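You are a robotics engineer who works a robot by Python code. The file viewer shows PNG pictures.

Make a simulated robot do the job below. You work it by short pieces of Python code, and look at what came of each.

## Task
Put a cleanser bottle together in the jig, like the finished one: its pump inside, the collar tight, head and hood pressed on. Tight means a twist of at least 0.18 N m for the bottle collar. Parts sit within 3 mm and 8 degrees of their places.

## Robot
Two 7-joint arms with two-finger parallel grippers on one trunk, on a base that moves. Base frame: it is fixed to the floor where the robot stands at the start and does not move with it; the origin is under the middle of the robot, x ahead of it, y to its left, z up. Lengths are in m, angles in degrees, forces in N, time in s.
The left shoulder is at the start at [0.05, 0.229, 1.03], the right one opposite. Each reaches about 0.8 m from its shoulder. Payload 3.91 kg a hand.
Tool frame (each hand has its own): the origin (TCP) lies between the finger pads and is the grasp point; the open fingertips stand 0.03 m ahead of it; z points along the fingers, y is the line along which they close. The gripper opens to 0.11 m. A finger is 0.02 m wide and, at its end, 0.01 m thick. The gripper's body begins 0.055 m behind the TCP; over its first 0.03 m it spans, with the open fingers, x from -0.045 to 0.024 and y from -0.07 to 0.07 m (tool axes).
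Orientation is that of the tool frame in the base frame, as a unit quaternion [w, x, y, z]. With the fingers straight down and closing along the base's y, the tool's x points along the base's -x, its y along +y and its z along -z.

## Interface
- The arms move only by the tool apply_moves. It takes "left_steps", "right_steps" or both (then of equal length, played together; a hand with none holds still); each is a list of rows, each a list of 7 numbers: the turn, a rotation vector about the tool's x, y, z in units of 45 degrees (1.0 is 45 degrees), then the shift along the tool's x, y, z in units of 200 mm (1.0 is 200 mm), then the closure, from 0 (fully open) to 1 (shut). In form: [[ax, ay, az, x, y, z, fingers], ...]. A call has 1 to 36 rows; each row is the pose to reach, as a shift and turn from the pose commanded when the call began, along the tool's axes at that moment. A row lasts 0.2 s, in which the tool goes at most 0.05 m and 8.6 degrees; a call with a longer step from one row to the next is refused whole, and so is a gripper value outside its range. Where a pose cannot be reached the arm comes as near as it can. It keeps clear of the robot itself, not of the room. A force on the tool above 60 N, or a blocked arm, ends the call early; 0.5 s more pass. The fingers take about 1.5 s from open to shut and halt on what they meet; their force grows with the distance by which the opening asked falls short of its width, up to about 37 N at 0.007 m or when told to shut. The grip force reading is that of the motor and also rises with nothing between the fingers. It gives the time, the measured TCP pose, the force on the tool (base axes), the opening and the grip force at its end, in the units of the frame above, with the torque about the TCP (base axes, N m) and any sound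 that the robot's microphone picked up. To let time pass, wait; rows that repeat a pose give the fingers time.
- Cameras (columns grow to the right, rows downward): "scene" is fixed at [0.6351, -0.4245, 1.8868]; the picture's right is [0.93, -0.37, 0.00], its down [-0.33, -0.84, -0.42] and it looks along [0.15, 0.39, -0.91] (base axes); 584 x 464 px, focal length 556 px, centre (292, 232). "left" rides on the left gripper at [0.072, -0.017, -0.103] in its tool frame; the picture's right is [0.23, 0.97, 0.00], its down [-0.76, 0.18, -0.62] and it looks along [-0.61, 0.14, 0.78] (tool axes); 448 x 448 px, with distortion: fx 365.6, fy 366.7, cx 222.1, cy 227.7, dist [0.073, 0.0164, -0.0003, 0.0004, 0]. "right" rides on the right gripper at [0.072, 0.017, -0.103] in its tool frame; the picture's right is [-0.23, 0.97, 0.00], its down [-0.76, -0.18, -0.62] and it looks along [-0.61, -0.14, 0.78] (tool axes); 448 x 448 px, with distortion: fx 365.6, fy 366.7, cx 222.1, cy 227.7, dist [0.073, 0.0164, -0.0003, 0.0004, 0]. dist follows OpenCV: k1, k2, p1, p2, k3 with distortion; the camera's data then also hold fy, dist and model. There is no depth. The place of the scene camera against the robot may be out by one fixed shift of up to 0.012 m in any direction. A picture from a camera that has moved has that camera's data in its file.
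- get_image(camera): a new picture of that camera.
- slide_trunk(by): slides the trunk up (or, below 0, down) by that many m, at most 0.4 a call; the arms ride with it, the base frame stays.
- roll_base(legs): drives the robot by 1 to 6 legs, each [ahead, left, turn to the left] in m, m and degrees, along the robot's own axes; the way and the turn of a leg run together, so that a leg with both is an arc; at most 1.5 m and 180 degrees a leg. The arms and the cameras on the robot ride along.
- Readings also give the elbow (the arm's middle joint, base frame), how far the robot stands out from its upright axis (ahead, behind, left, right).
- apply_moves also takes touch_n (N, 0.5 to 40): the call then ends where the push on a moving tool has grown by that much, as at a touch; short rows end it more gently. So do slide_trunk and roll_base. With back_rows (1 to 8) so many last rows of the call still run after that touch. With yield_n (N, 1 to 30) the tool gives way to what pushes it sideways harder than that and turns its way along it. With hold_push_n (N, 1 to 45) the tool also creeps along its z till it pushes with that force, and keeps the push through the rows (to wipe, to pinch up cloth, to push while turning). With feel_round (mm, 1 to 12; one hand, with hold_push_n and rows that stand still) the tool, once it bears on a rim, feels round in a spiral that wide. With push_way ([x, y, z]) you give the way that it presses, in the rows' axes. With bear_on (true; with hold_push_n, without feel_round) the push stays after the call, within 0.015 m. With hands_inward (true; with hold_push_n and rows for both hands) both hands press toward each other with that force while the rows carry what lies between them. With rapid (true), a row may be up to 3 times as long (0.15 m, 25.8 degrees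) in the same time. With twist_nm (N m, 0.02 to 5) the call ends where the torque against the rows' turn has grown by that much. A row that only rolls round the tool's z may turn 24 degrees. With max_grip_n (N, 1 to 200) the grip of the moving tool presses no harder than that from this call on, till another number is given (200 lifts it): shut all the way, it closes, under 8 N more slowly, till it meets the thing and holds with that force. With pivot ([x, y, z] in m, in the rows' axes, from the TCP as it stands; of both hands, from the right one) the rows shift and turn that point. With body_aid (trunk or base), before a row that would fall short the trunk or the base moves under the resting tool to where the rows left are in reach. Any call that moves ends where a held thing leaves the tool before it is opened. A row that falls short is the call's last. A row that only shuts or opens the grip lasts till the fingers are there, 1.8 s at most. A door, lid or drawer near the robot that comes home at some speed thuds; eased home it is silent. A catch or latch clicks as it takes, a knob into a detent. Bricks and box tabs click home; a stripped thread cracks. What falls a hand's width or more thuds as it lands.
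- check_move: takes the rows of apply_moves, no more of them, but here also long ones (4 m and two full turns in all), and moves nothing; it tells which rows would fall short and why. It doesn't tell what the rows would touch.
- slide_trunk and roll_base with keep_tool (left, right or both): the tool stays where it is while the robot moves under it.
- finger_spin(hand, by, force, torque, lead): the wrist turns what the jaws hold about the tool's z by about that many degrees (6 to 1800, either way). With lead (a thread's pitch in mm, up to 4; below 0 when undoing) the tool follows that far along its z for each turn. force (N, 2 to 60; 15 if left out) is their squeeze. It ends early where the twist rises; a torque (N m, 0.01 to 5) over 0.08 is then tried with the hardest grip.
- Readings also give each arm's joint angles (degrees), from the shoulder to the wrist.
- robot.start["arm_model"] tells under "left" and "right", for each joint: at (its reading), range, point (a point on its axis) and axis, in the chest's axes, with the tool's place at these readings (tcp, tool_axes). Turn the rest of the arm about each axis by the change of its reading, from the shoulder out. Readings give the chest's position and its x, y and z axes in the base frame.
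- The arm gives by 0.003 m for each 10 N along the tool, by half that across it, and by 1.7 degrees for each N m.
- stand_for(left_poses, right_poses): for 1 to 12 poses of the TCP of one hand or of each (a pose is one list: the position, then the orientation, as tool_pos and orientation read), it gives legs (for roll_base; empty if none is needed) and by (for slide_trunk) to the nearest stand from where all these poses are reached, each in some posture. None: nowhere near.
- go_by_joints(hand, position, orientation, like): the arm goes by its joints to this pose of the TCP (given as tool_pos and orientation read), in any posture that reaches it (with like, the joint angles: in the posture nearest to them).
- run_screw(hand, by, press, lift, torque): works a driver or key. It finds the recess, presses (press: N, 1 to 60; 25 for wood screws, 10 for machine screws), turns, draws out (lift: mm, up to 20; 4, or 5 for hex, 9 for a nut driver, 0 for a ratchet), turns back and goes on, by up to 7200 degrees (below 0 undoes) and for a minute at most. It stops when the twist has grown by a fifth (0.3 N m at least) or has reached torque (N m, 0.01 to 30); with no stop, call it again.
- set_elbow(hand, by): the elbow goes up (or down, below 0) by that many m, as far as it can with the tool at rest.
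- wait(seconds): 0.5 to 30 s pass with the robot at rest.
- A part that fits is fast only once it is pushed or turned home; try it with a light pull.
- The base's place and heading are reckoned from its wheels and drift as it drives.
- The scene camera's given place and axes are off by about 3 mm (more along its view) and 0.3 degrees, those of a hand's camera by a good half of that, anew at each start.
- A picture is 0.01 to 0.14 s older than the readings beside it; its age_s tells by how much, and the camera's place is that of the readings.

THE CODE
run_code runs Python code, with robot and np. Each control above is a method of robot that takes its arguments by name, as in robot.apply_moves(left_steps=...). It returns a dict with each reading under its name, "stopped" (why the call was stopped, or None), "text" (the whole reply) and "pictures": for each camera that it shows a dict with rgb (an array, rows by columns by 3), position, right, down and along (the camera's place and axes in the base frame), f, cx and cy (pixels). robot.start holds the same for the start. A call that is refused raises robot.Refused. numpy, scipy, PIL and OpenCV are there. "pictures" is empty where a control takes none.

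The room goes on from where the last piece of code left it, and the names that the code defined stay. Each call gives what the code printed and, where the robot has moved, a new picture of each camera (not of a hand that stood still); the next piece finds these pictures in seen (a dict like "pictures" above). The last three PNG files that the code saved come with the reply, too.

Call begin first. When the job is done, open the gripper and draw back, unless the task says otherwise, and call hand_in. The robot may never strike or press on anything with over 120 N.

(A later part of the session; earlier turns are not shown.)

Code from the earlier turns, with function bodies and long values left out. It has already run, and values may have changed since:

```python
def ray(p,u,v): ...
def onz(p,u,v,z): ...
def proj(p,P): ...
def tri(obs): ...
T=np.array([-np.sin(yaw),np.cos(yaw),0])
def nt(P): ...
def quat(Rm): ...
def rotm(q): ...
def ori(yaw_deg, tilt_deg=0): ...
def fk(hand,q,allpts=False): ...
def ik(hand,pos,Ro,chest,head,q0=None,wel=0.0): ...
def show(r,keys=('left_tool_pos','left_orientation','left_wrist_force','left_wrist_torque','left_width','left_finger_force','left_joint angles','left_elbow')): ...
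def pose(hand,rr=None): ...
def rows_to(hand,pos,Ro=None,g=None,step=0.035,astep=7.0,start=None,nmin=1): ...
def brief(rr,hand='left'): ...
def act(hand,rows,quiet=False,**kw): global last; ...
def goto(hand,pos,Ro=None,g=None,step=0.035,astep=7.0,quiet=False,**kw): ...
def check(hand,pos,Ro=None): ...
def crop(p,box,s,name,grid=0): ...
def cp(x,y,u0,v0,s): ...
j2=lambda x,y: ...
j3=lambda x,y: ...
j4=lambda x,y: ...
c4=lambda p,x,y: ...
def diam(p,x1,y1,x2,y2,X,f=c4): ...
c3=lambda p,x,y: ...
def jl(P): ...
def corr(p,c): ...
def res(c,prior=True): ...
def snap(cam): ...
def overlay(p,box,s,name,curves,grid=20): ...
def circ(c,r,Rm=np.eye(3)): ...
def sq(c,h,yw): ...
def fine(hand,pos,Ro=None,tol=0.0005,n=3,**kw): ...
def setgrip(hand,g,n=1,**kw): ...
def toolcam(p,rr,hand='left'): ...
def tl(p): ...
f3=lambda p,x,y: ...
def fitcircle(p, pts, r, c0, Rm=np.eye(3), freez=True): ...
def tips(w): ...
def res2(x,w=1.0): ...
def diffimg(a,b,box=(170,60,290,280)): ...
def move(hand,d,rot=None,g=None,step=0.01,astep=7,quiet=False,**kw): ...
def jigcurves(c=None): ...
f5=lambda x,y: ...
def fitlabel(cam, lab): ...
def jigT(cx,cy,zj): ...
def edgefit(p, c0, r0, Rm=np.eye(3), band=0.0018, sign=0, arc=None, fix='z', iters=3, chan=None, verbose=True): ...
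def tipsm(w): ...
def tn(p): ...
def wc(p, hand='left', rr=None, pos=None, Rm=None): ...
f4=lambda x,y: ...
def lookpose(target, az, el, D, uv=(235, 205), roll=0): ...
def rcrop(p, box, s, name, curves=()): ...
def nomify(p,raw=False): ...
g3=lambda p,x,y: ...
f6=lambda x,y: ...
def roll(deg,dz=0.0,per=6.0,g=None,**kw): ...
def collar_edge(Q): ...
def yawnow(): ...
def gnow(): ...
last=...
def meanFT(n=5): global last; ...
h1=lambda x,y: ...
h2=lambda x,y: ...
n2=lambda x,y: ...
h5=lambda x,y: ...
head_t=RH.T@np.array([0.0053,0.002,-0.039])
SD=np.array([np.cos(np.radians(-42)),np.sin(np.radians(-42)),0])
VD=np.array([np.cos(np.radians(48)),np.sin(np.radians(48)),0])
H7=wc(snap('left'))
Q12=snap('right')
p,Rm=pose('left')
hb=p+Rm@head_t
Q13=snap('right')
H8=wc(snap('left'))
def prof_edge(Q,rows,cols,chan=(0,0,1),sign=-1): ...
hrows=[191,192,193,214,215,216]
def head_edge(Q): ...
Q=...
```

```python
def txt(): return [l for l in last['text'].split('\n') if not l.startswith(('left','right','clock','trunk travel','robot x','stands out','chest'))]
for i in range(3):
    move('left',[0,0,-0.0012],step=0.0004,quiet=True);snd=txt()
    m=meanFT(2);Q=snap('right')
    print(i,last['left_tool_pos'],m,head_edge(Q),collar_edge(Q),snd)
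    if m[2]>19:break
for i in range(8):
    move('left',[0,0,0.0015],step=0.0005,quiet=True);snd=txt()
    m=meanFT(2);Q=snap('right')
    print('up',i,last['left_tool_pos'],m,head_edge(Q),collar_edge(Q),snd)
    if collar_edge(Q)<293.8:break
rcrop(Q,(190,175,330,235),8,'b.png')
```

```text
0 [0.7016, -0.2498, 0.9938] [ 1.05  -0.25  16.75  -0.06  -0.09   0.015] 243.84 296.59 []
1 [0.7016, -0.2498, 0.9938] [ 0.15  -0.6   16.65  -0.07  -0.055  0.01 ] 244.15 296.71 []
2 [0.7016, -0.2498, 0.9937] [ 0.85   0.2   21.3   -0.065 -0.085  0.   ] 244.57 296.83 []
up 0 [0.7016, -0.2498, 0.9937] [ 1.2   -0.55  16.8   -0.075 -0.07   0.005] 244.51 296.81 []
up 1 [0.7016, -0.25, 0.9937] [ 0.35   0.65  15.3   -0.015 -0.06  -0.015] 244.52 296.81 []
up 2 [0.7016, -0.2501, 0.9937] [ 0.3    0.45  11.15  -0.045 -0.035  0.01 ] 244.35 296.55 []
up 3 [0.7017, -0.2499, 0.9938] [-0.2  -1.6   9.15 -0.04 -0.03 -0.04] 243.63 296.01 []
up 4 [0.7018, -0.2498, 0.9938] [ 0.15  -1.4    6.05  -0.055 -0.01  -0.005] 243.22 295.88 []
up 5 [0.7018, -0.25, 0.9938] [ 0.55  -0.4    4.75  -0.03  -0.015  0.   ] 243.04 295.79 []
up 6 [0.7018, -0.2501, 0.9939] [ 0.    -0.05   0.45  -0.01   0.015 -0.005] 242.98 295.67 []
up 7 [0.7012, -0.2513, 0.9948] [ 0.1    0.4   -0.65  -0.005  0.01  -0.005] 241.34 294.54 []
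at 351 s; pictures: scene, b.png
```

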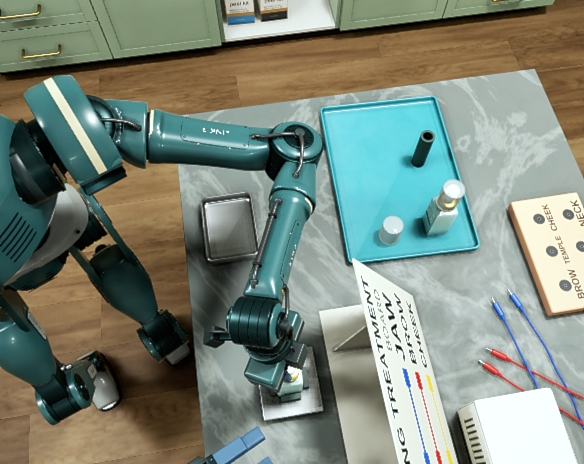

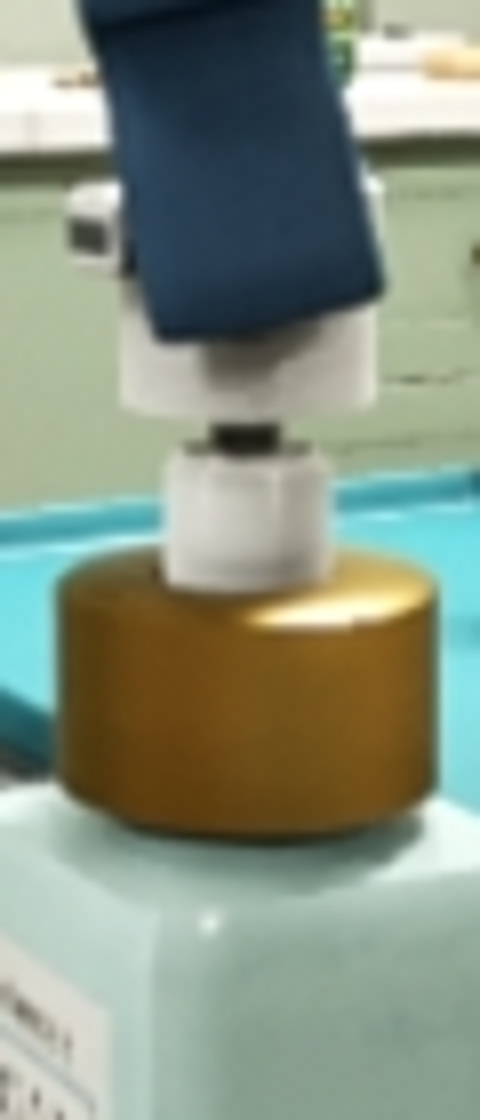

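```python
move('left',[0,0,-0.003],step=0.0005,touch_n=2.5)
setgrip('left',0.58)
move('left',[0,0,0.05],step=0.01)
Q14=snap('right');print(head_edge(Q14),collar_edge(Q14));rcrop(Q14,(170,150,330,260),7,'c.png')
goto('left',[0.755,-0.12,1.04],ori(-45,8),step=0.03,quiet=True)
goto('left',[0.84,0.05,1.01],ori(-45,0),step=0.03,quiet=True)
goto('left',[0.99,0.0,0.95],ori(-56.7),step=0.03,g=0.42)
K1=wc(snap('left'))
HD=np.array([1.019,-0.0445])
goto('left',[*HD,0.915],ori(-56.7),step=0.015)
K2=wc(snap('left'))
crop(K1,(140,80,320,260),5,'a.png',10);crop(K2,(140,30,320,210),5,'b.png',10)
```

```text
[352.5] stop=stopped in row 7 (left hand): the force on the tool changed by as much as was asked; the commanded pose now lies on the row's line, as far along as the tool got pos=[ 0.7019 -0.2509  0.9943] z=[ 0.1577 -0.1341 -0.9783] yaw=-41.4 F=[-0.3, -0.5, 0.4] T=[-0.03, -0.02, -0.03] w=0.0239 gf=35.4 q=[66.3, 58.3, -61.6, 109.2, 68.8, -99.8, 80.7] el=[0.8186, 0.0302, 1.1248]
    ["left joints allow a turn about the tool's z of: [250.0, -100.0]", "stopped in row 7 (left hand): the force on the tool changed by as much as was asked; the commanded pose now lies on the row's line, as far along as the tool got"]
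[353.3] stop=None pos=[ 0.7019 -0.2509  0.9942] z=[ 0.1577 -0.1341 -0.9783] yaw=-41.4 F=[-0.3, -0.2, -0.1] T=[0.04, 0.0, 0.0] w=0.046 gf=0.0 q=[66.3, 58.3, -61.6, 109.2, 68.8, -99.8, 80.7] el=[0.8186, 0.0302, 1.1248]
    ["left joints allow a turn about the tool's z of: [250.0, -100.0]"]
[354.8] stop=None pos=[ 0.7009 -0.2492  1.0435] z=[ 0.1577 -0.1341 -0.9783] yaw=-41.4 F=[-0.8, 0.1, -0.4] T=[0.01, 0.0, 0.01] w=0.046 gf=0.0 q=[71.4, 57.3, -58.5, 108.8, 72.9, -106.5, 80.4] el=[0.821, 0.0187, 1.1397]
    ["left joints allow a turn about the tool's z of: [250.0, -90.0]"]
242.59 295.56
[359.7] stop=None pos=[0.9897 0.0023 0.952 ] z=[-0.0026  0.0037 -1.    ] yaw=-56.7 F=[0.2, 0.6, 0.5] T=[-0.02, -0.02, 0.01] w=0.0641 gf=0.1 q=[59.2, 102.6, -75.3, 85.3, 98.0, -75.5, 3.2] el=[0.8286, 0.2421, 1.2147]
    ["left joints allow a turn about the tool's z of: [170.0, -170.0]"]
[361.0] stop=None pos=[ 1.0192 -0.0472  0.9135] z=[-0.0026  0.0037 -1.    ] yaw=-56.7 F=[0.0, 0.0, -0.2] T=[-0.02, 0.01, -0.01] w=0.0641 gf=0.1 q=[58.2, 89.7, -74.3, 69.6, 95.5, -75.1, 0.0] el=[0.8464, 0.1839, 1.1777]
    ["left joints allow a turn about the tool's z of: [170.0, -170.0]"]
at 361 s; pictures: scene, left, c.png, a.png, b.png
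```

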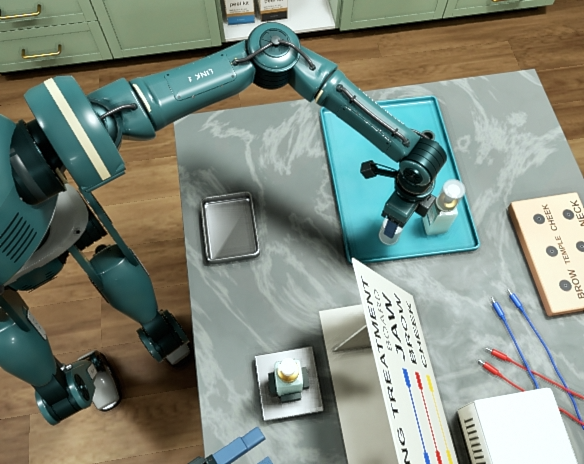

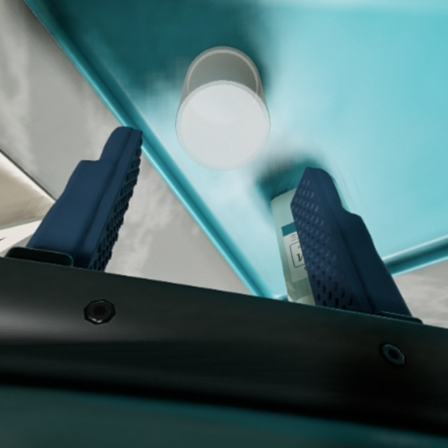

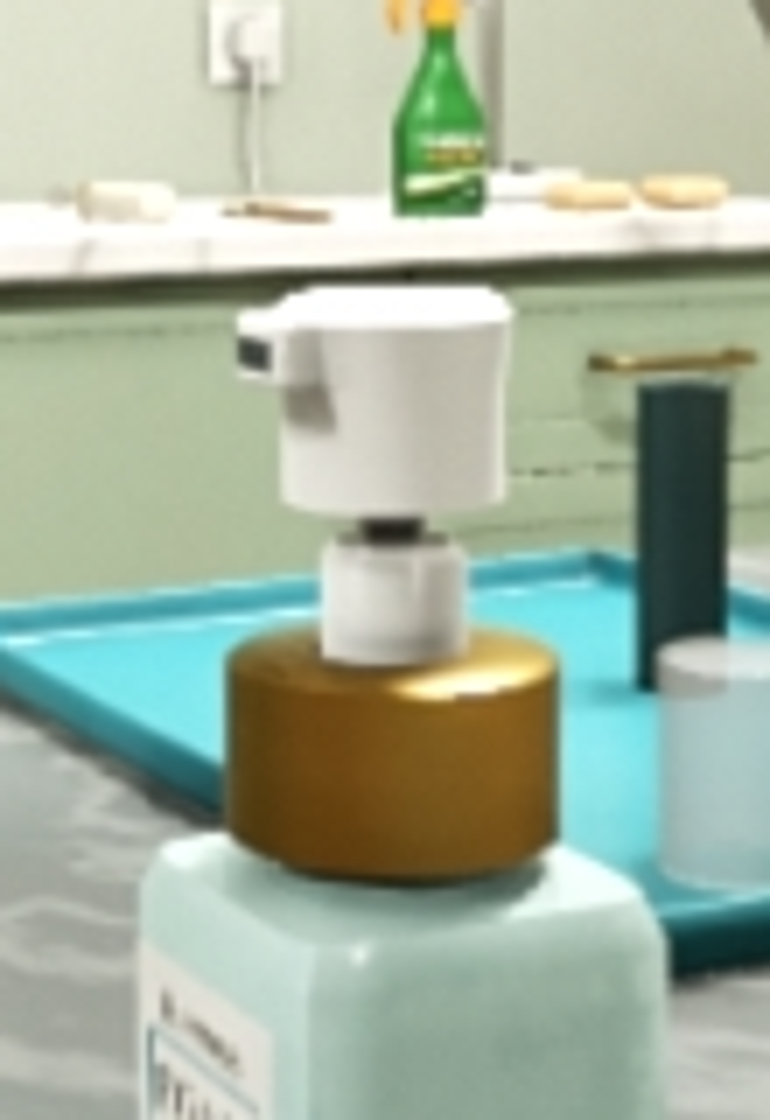

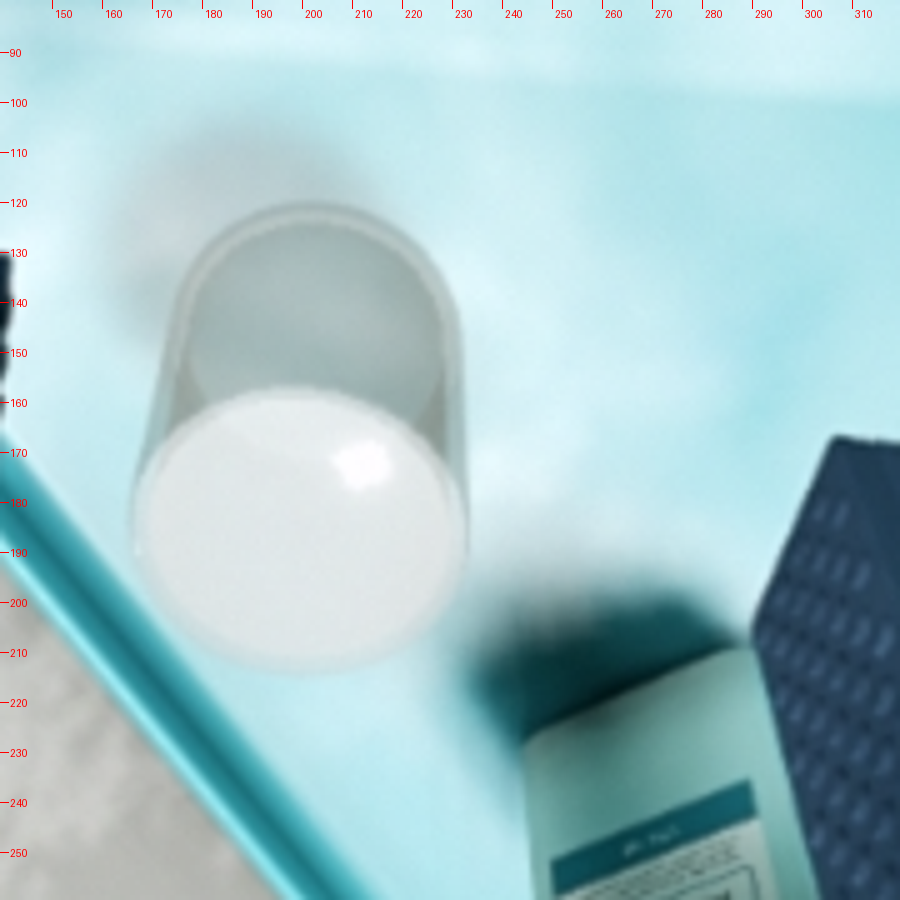

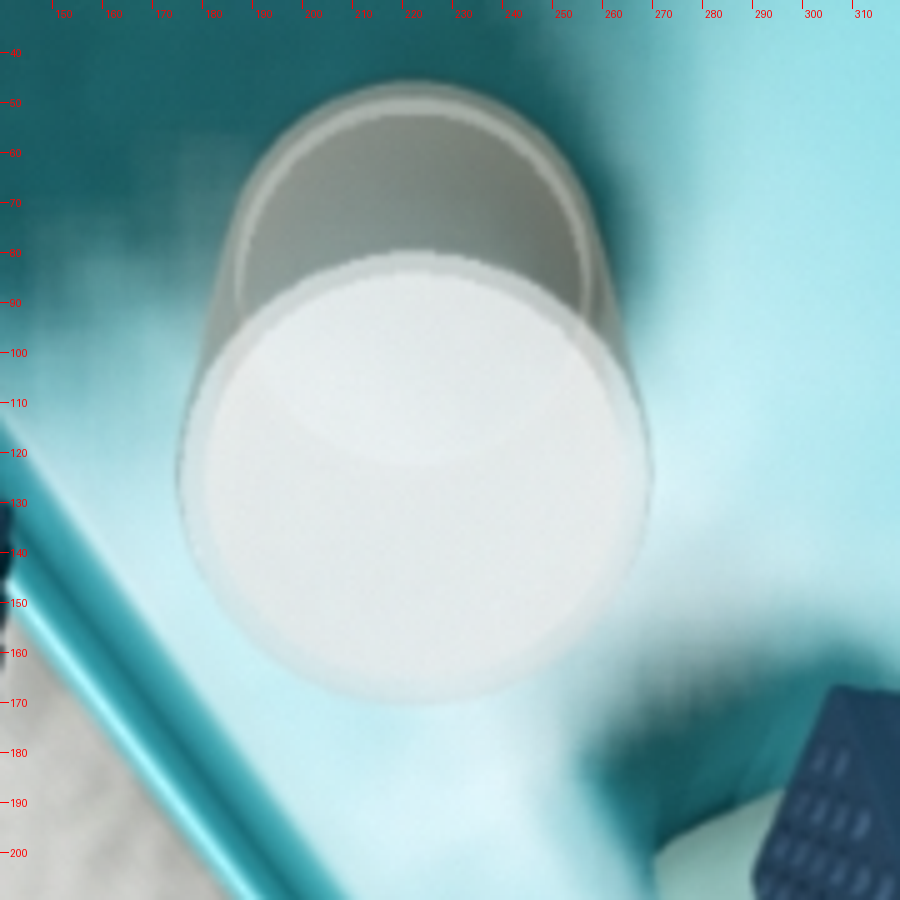

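```python
k1=lambda x,y:(K1,*cp(x,y,140,80,5));k2=lambda x,y:(K2,*cp(x,y,140,30,5))
print(tri([k1(301,531),k2(416,479)]))
move('left',[0,0,0.02])
Rk=ori(-15)
goto('left',[1.018,-0.045,0.93],Rk)
K3=wc(snap('left'))
for q in(K1,K2,K3):
    edgefit(q,[1.0185,-0.045,0.853],0.021,chan=[1,-0.5,-0.5],sign=-1,band=0.003,arc=list(range(-130,30,4)) if q is not K3 else list(range(-95,65,4)))
    edgefit(q,[1.0185,-0.045,0.804],0.021,chan=[1,-0.5,-0.5],sign=-1,band=0.003,arc=list(range(50,190,4)) if q is not K3 else list(range(95,235,4)))
crop(K3,(140,10,320,190),5,'a.png',10)
```

```text
(array([ 1.0159, -0.0426,  0.8548]), [0.0007, 0.0007])
[362.0] stop=None pos=[ 1.0191 -0.047   0.9334] z=[-0.0008  0.0027 -1.    ] yaw=-56.6 F=[0.2, 0.4, -0.2] T=[0.03, -0.05, 0.01] w=0.0641 gf=0.1 q=[59.7, 90.9, -72.3, 70.9, 94.5, -78.3, 0.4] el=[0.8399, 0.1926, 1.1835]
    ["left joints allow a turn about the tool's z of: [170.0, -170.0]"]
[363.6] stop=None pos=[ 1.0171 -0.0442  0.9308] z=[ 0.002  -0.0003 -1.    ] yaw=-15.1 F=[-0.2, 0.3, 0.5] T=[0.03, 0.01, 0.01] w=0.0641 gf=0.1 q=[57.7, 91.4, -71.3, 71.8, 95.0, -77.2, 42.3] el=[0.844, 0.1904, 1.1888]
    ["left joints allow a turn about the tool's z of: [210.0, -130.0]"]
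circle [ 1.0179 -0.0441  0.853 ] 0.02191 n 31 med 0.077
circle [ 1.0164 -0.044   0.804 ] 0.02318 n 21 med 0.19
circle [ 1.017  -0.0446  0.853 ] 0.02203 n 40 med 0.072
circle [ 0.9819 -0.1401  0.804 ] 0.12387 n 8 med 0.121
circle [ 1.018  -0.0422  0.853 ] 0.02178 n 40 med 0.052
circle [ 1.0156 -0.0423  0.804 ] 0.02165 n 35 med 0.053
at 364 s; pictures: scene, left, a.png
```

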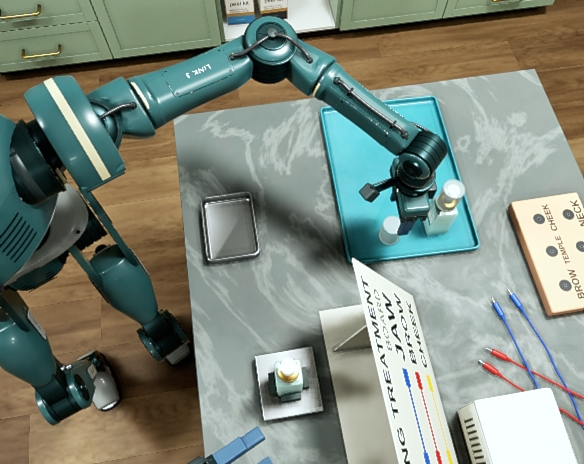

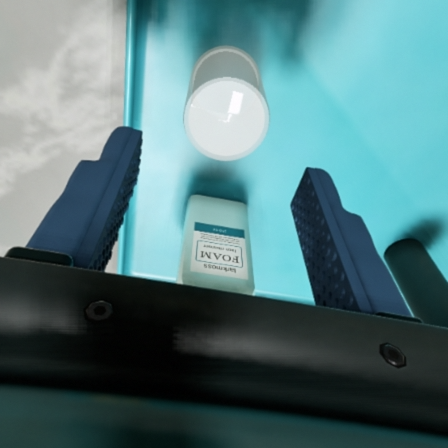

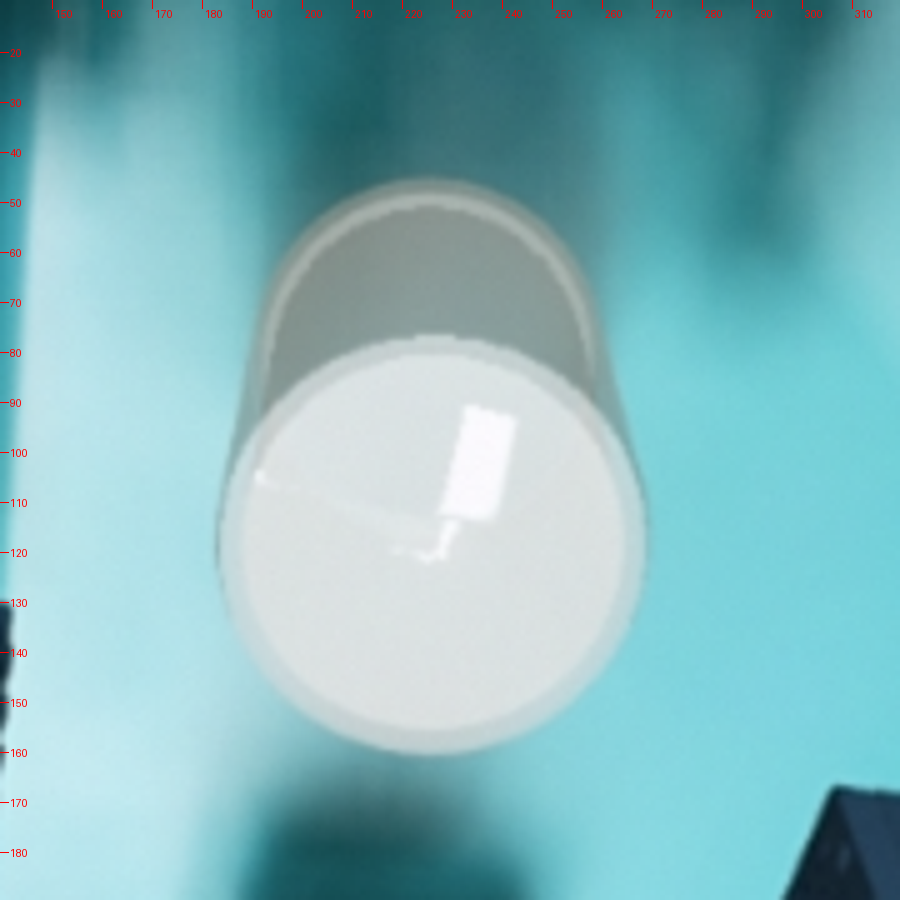

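```python
p,Rm=pose('left')
move('left',[1.016-p[0],-0.0425-p[1],-0.03],step=0.008)
p,Rm=pose('left')
move('left',[0,0,0.861-p[2]],step=0.004,touch_n=3)
K4=wc(snap('left'));p,Rm=pose('left')
c,r_=edgefit(K4,[1.016,-0.0425,0.857],0.0213,chan=[1,-0.5,-0.5],sign=-1,band=0.003,arc=list(range(-95,65,4)))
cb,r_=edgefit(K4,[1.016,-0.0425,0.804],0.0213,chan=[1,-0.5,-0.5],sign=-1,band=0.003,arc=list(range(95,235,4)))
print(Rm.T@(c-p),Rm.T@(cb-p))
crop(K4,(140,70,320,270),5,'a.png',10)
```

```text
[364.9] stop=None pos=[ 1.0158 -0.0416  0.9012] z=[ 0.002  -0.0003 -1.    ] yaw=-15.2 F=[0.2, -0.5, -0.2] T=[0.02, -0.05, -0.02] w=0.0641 gf=0.1 q=[54.7, 90.2, -73.7, 70.8, 96.5, -72.2, 41.8] el=[0.8443, 0.1878, 1.1779]
    ["left joints allow a turn about the tool's z of: [210.0, -130.0]"]
[367.4] stop=None pos=[ 1.0171 -0.0431  0.8603] z=[ 0.0022  0.0017 -1.    ] yaw=-14.8 F=[0.9, 0.4, 0.2] T=[0.04, 0.02, 0.01] w=0.0641 gf=0.1 q=[51.1, 87.1, -75.9, 67.3, 98.2, -66.4, 41.0] el=[0.8435, 0.1765, 1.1673]
    ["left joints allow a turn about the tool's z of: [210.0, -130.0]"]
circle [ 1.018  -0.0424  0.857 ] 0.02128 n 40 med 0.064
circle [ 1.0163 -0.0421  0.804 ] 0.0216 n 35 med 0.048
[-0.0007  0.0009  0.0033] [0.0011 0.0006 0.0563]
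at 367 s; pictures: scene, left, a.png
```

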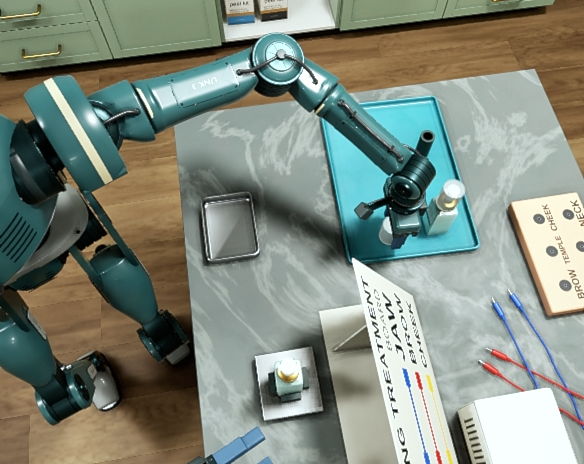

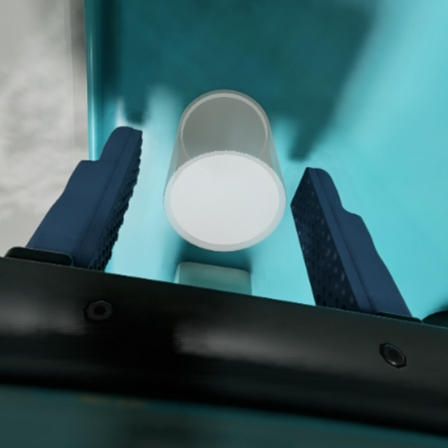

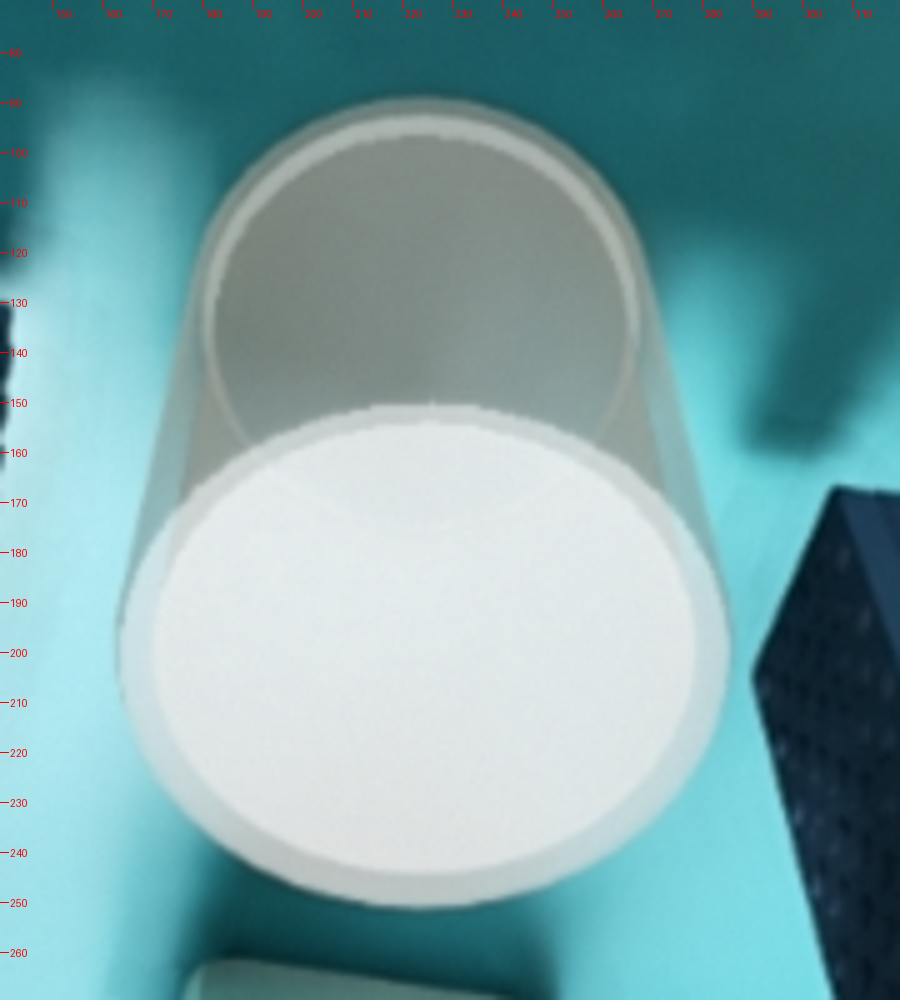

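```python
move('left',0.0007*T)
setgrip('left',1.0,max_grip_n=18)
setgrip('left',1.0,n=3)
K5=wc(snap('left'))
move('left',[0,0,0.01],step=0.0025,touch_n=4)
move('left',[0,0,0.05],step=0.01)
K6=wc(snap('left'))
for q in(K5,K6):
    edgefit(tn(q),[0,0,0.0033],0.0213,chan=[1,-0.5,-0.5],sign=-1,band=0.003,arc=list(range(130,230,4))+list(range(-50,50,4)))
crop(K6,(140,70,320,270),5,'a.png',10)
```

```text
[367.9] stop=None pos=[ 1.0172 -0.0413  0.8606] z=[ 0.0022  0.0017 -1.    ] yaw=-14.8 F=[0.3, 0.6, 0.3] T=[0.03, -0.03, 0.01] w=0.0641 gf=0.0 q=[51.1, 87.2, -76.0, 67.3, 98.3, -66.4, 40.9] el=[0.8459, 0.175, 1.1694]
    ["left joints allow a turn about the tool's z of: [210.0, -130.0]"]
[369.3] stop=None pos=[ 1.0172 -0.0412  0.8606] z=[ 0.0022  0.0017 -1.    ] yaw=-14.8 F=[-0.3, 0.4, 0.3] T=[0.05, 0.0, -0.01] w=0.0416 gf=18.2 q=[51.0, 87.2, -76.0, 67.3, 98.3, -66.3, 40.9] el=[0.8459, 0.175, 1.1694]
    ["left joints allow a turn about the tool's z of: [210.0, -130.0]"]
[370.0] stop=None pos=[ 1.0172 -0.0412  0.8606] z=[ 0.0022  0.0017 -1.    ] yaw=-14.8 F=[-0.8, -1.1, -0.8] T=[0.03, 0.03, -0.01] w=0.0415 gf=17.5 q=[51.0, 87.2, -76.0, 67.3, 98.3, -66.3, 40.9] el=[0.8459, 0.175, 1.1694]
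    ["left joints allow a turn about the tool's z of: [210.0, -130.0]"]
[371.3] stop=None pos=[ 1.0171 -0.042   0.8694] z=[ 0.0022  0.0017 -1.    ] yaw=-14.8 F=[-0.5, -0.2, 0.1] T=[0.0, 0.0, -0.01] w=0.0415 gf=16.9 q=[51.6, 88.0, -75.2, 68.3, 97.9, -67.6, 41.3] el=[0.844, 0.1788, 1.1692]
    ["left joints allow a turn about the tool's z of: [210.0, -130.0]"]
[372.9] stop=None pos=[ 1.0169 -0.0416  0.9198] z=[ 0.0022  0.0017 -1.    ] yaw=-14.8 F=[-0.1, 0.2, -1.2] T=[-0.03, 0.01, 0.0] w=0.0415 gf=17.4 q=[54.9, 91.5, -70.7, 71.9, 95.8, -75.1, 42.5] el=[0.8446, 0.1895, 1.1875]
    ["left joints allow a turn about the tool's z of: [210.0, -130.0]"]
circle [-0.0004  0.0004  0.0033] 0.0215 n 46 med 0.102
circle [-0.0003  0.0003  0.0033] 0.02142 n 48 med 0.069
at 373 s; pictures: scene, left, a.png
```

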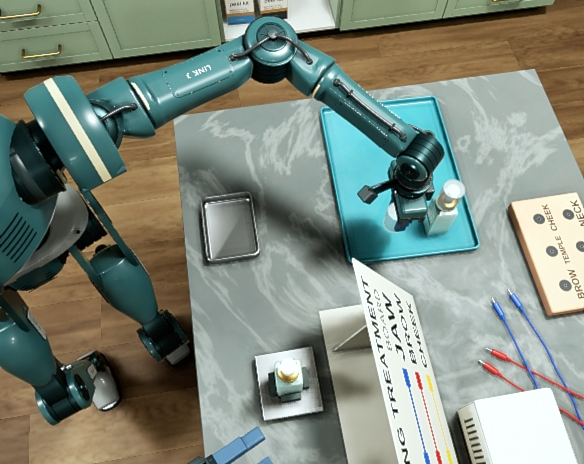

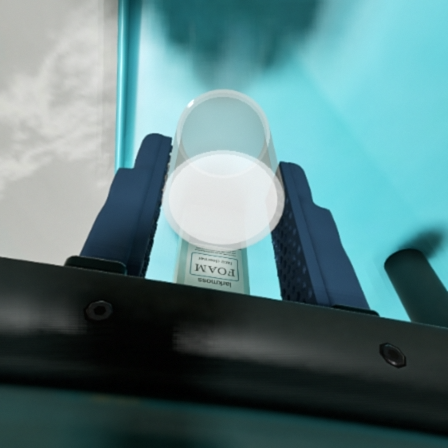

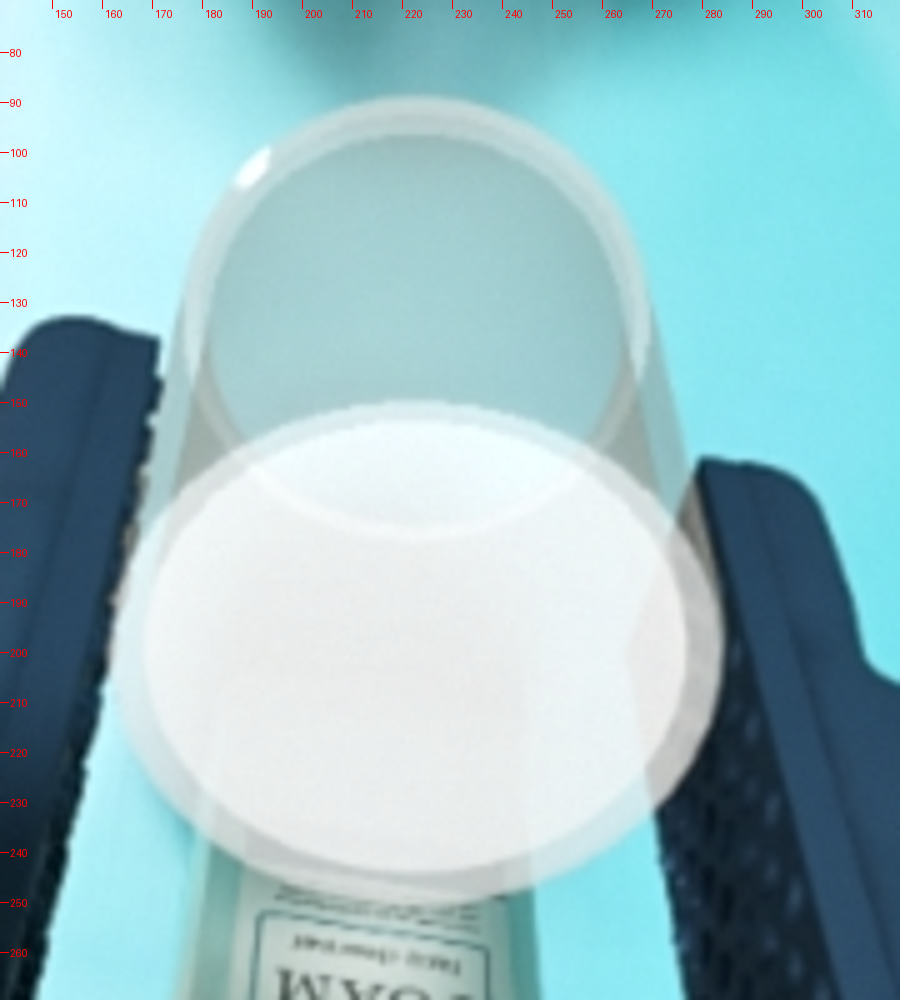

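```python
goto('left',[0.97,0.0,0.99],ori(-20),step=0.02,quiet=True)
goto('left',[0.83,0.05,1.04],ori(-35),step=0.03,quiet=True)
goto('left',[0.74,-0.12,1.05],ori(-42),step=0.03)
Rk2=ori(-42)
goto('left',[0.7055,-0.2540,1.046],Rk2,step=0.02)
K7=wc(snap('left'));Q15=snap('right')
crop(K7,(150,50,300,200),6,'a.png',10);rcrop(Q15,(140,150,300,260),7,'b.png')
```

```text
[377.9] stop=None pos=[ 0.7397 -0.1188  1.0496] z=[-0.0026 -0.0012 -1.    ] yaw=-41.8 F=[-0.3, 0.4, -0.7] T=[-0.03, 0.0, 0.03] w=0.0415 gf=17.7 q=[62.9, 83.6, -50.4, 122.0, 94.3, -102.1, 73.4] el=[0.8476, 0.1556, 1.1754]
    ["left joints allow a turn about the tool's z of: [240.0, -90.0]"]
[379.7] stop=None pos=[ 0.704  -0.2528  1.0451] z=[ 0.0063 -0.0003 -1.    ] yaw=-42.2 F=[0.1, 0.3, -0.7] T=[0.02, 0.03, 0.0] w=0.0415 gf=17.4 q=[75.8, 56.0, -62.0, 98.7, 84.0, -107.1, 74.9] el=[0.8169, 0.0086, 1.1489]
    ["left joints allow a turn about the tool's z of: [240.0, -90.0]"]
at 380 s; pictures: scene, left, a.png, b.png
```

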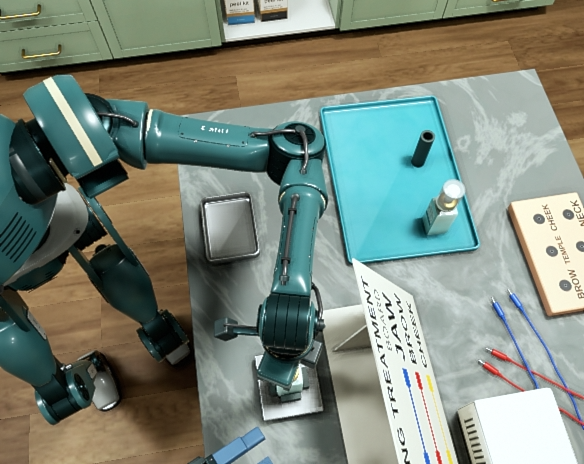

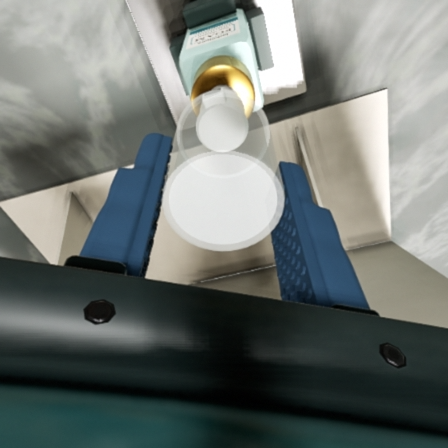

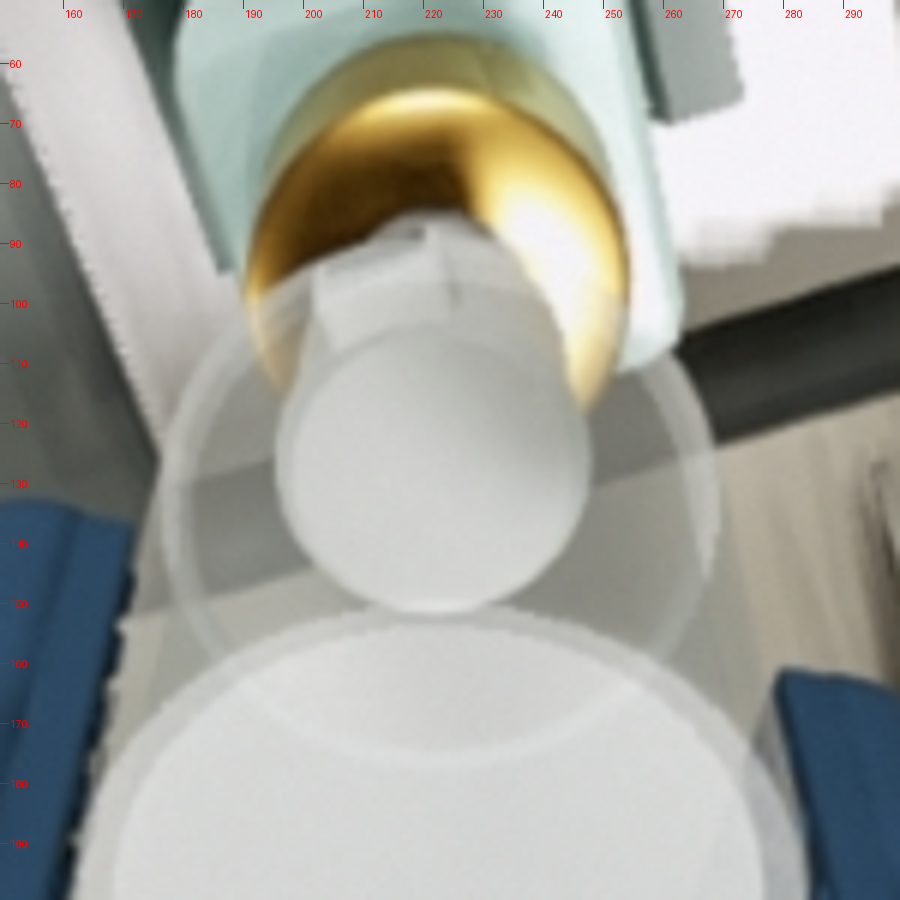

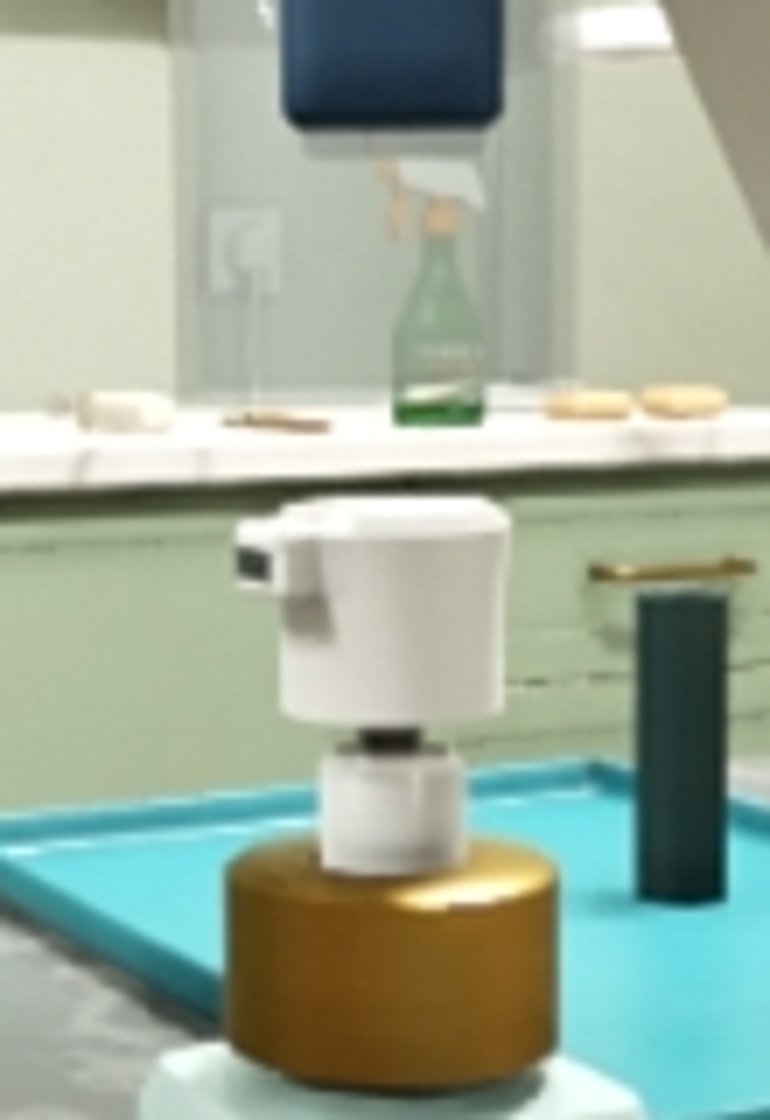

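```python
move('left',0.0017*SD-0.0004*VD+[0,0,-0.010],rot=[0,0.25,0],step=0.003,touch_n=3)
K8=wc(snap('left'));Q16=snap('right')
crop(K8,(150,50,300,200),6,'a.png',10);rcrop(Q16,(170,165,300,245),9,'b.png')
```

```text
[380.8] stop=None pos=[ 0.706  -0.2551  1.0365] z=[-0.0019  0.0007 -1.    ] yaw=-42.3 F=[-0.8, -1.1, -0.2] T=[0.0, 0.03, 0.02] w=0.0415 gf=16.9 q=[74.6, 56.1, -62.2, 98.2, 83.6, -105.8, 74.3] el=[0.82, 0.0098, 1.1448]
    ["left joints allow a turn about the tool's z of: [240.0, -100.0]"]
at 381 s; pictures: scene, left, a.png, b.png
```

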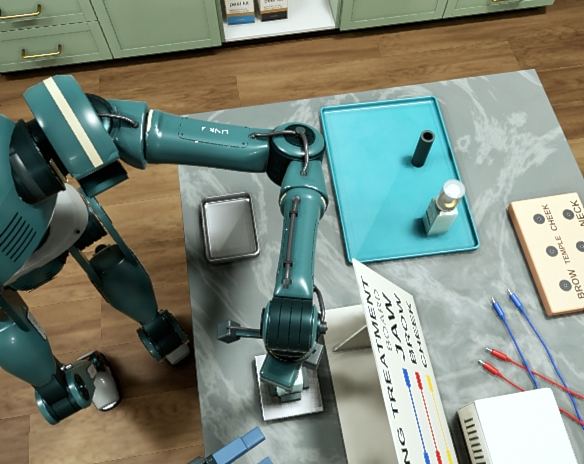

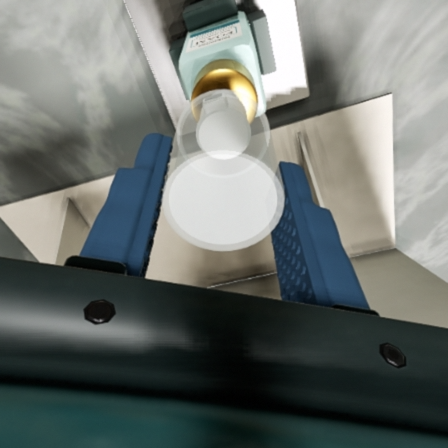

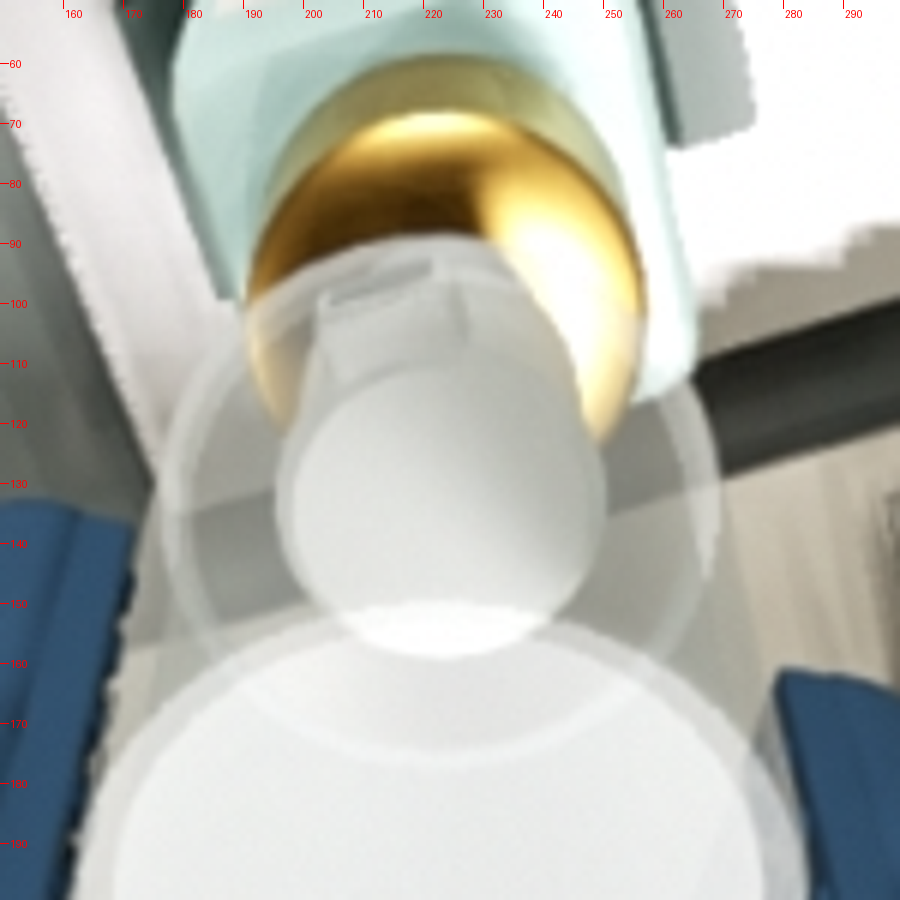

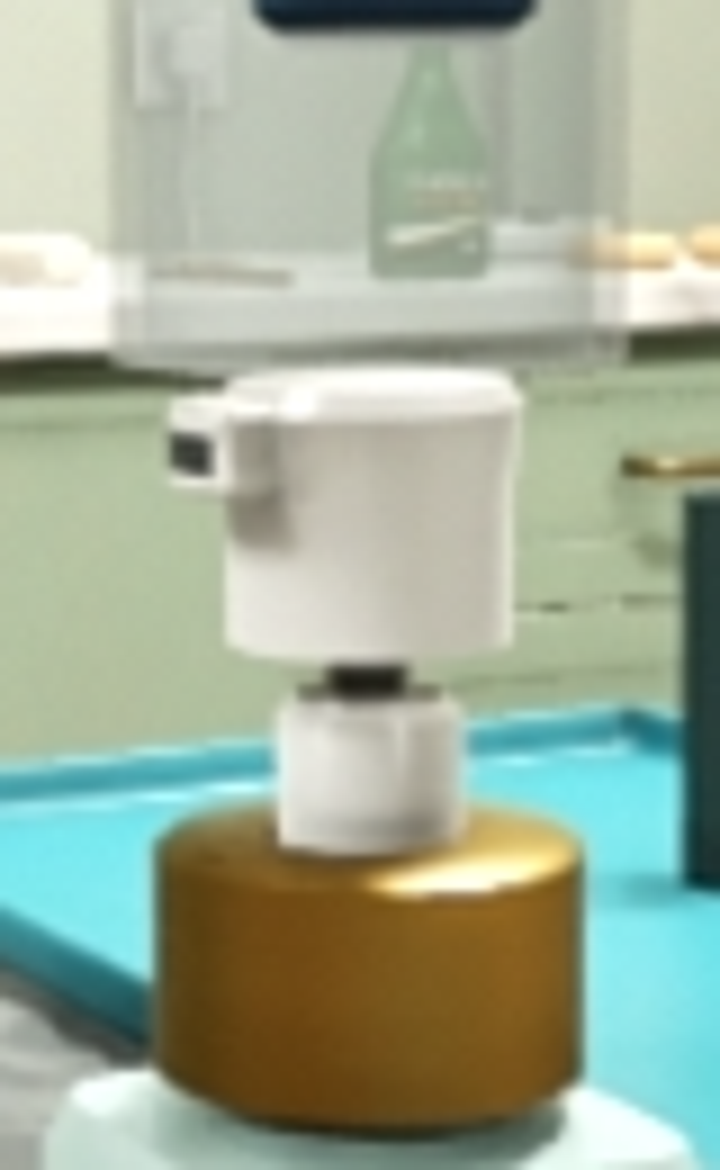

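```python
move('left',[0,0,-0.038],step=0.002,touch_n=3)
K9=wc(snap('left'));Q17=snap('right')
crop(K9,(150,50,300,200),6,'a.png',10);rcrop(Q17,(170,165,300,245),9,'b.png')
```

```text
[385.2] stop=None pos=[ 0.706  -0.255   0.9979] z=[-0.0019  0.0007 -1.    ] yaw=-42.3 F=[-0.5, 0.3, -0.3] T=[-0.01, -0.01, -0.05] w=0.0415 gf=17.7 q=[70.1, 56.7, -63.5, 98.7, 80.9, -101.2, 73.8] el=[0.8201, 0.0199, 1.1333]
    ["left joints allow a turn about the tool's z of: [240.0, -100.0]"]
at 385 s; pictures: scene, left, a.png, b.png
```

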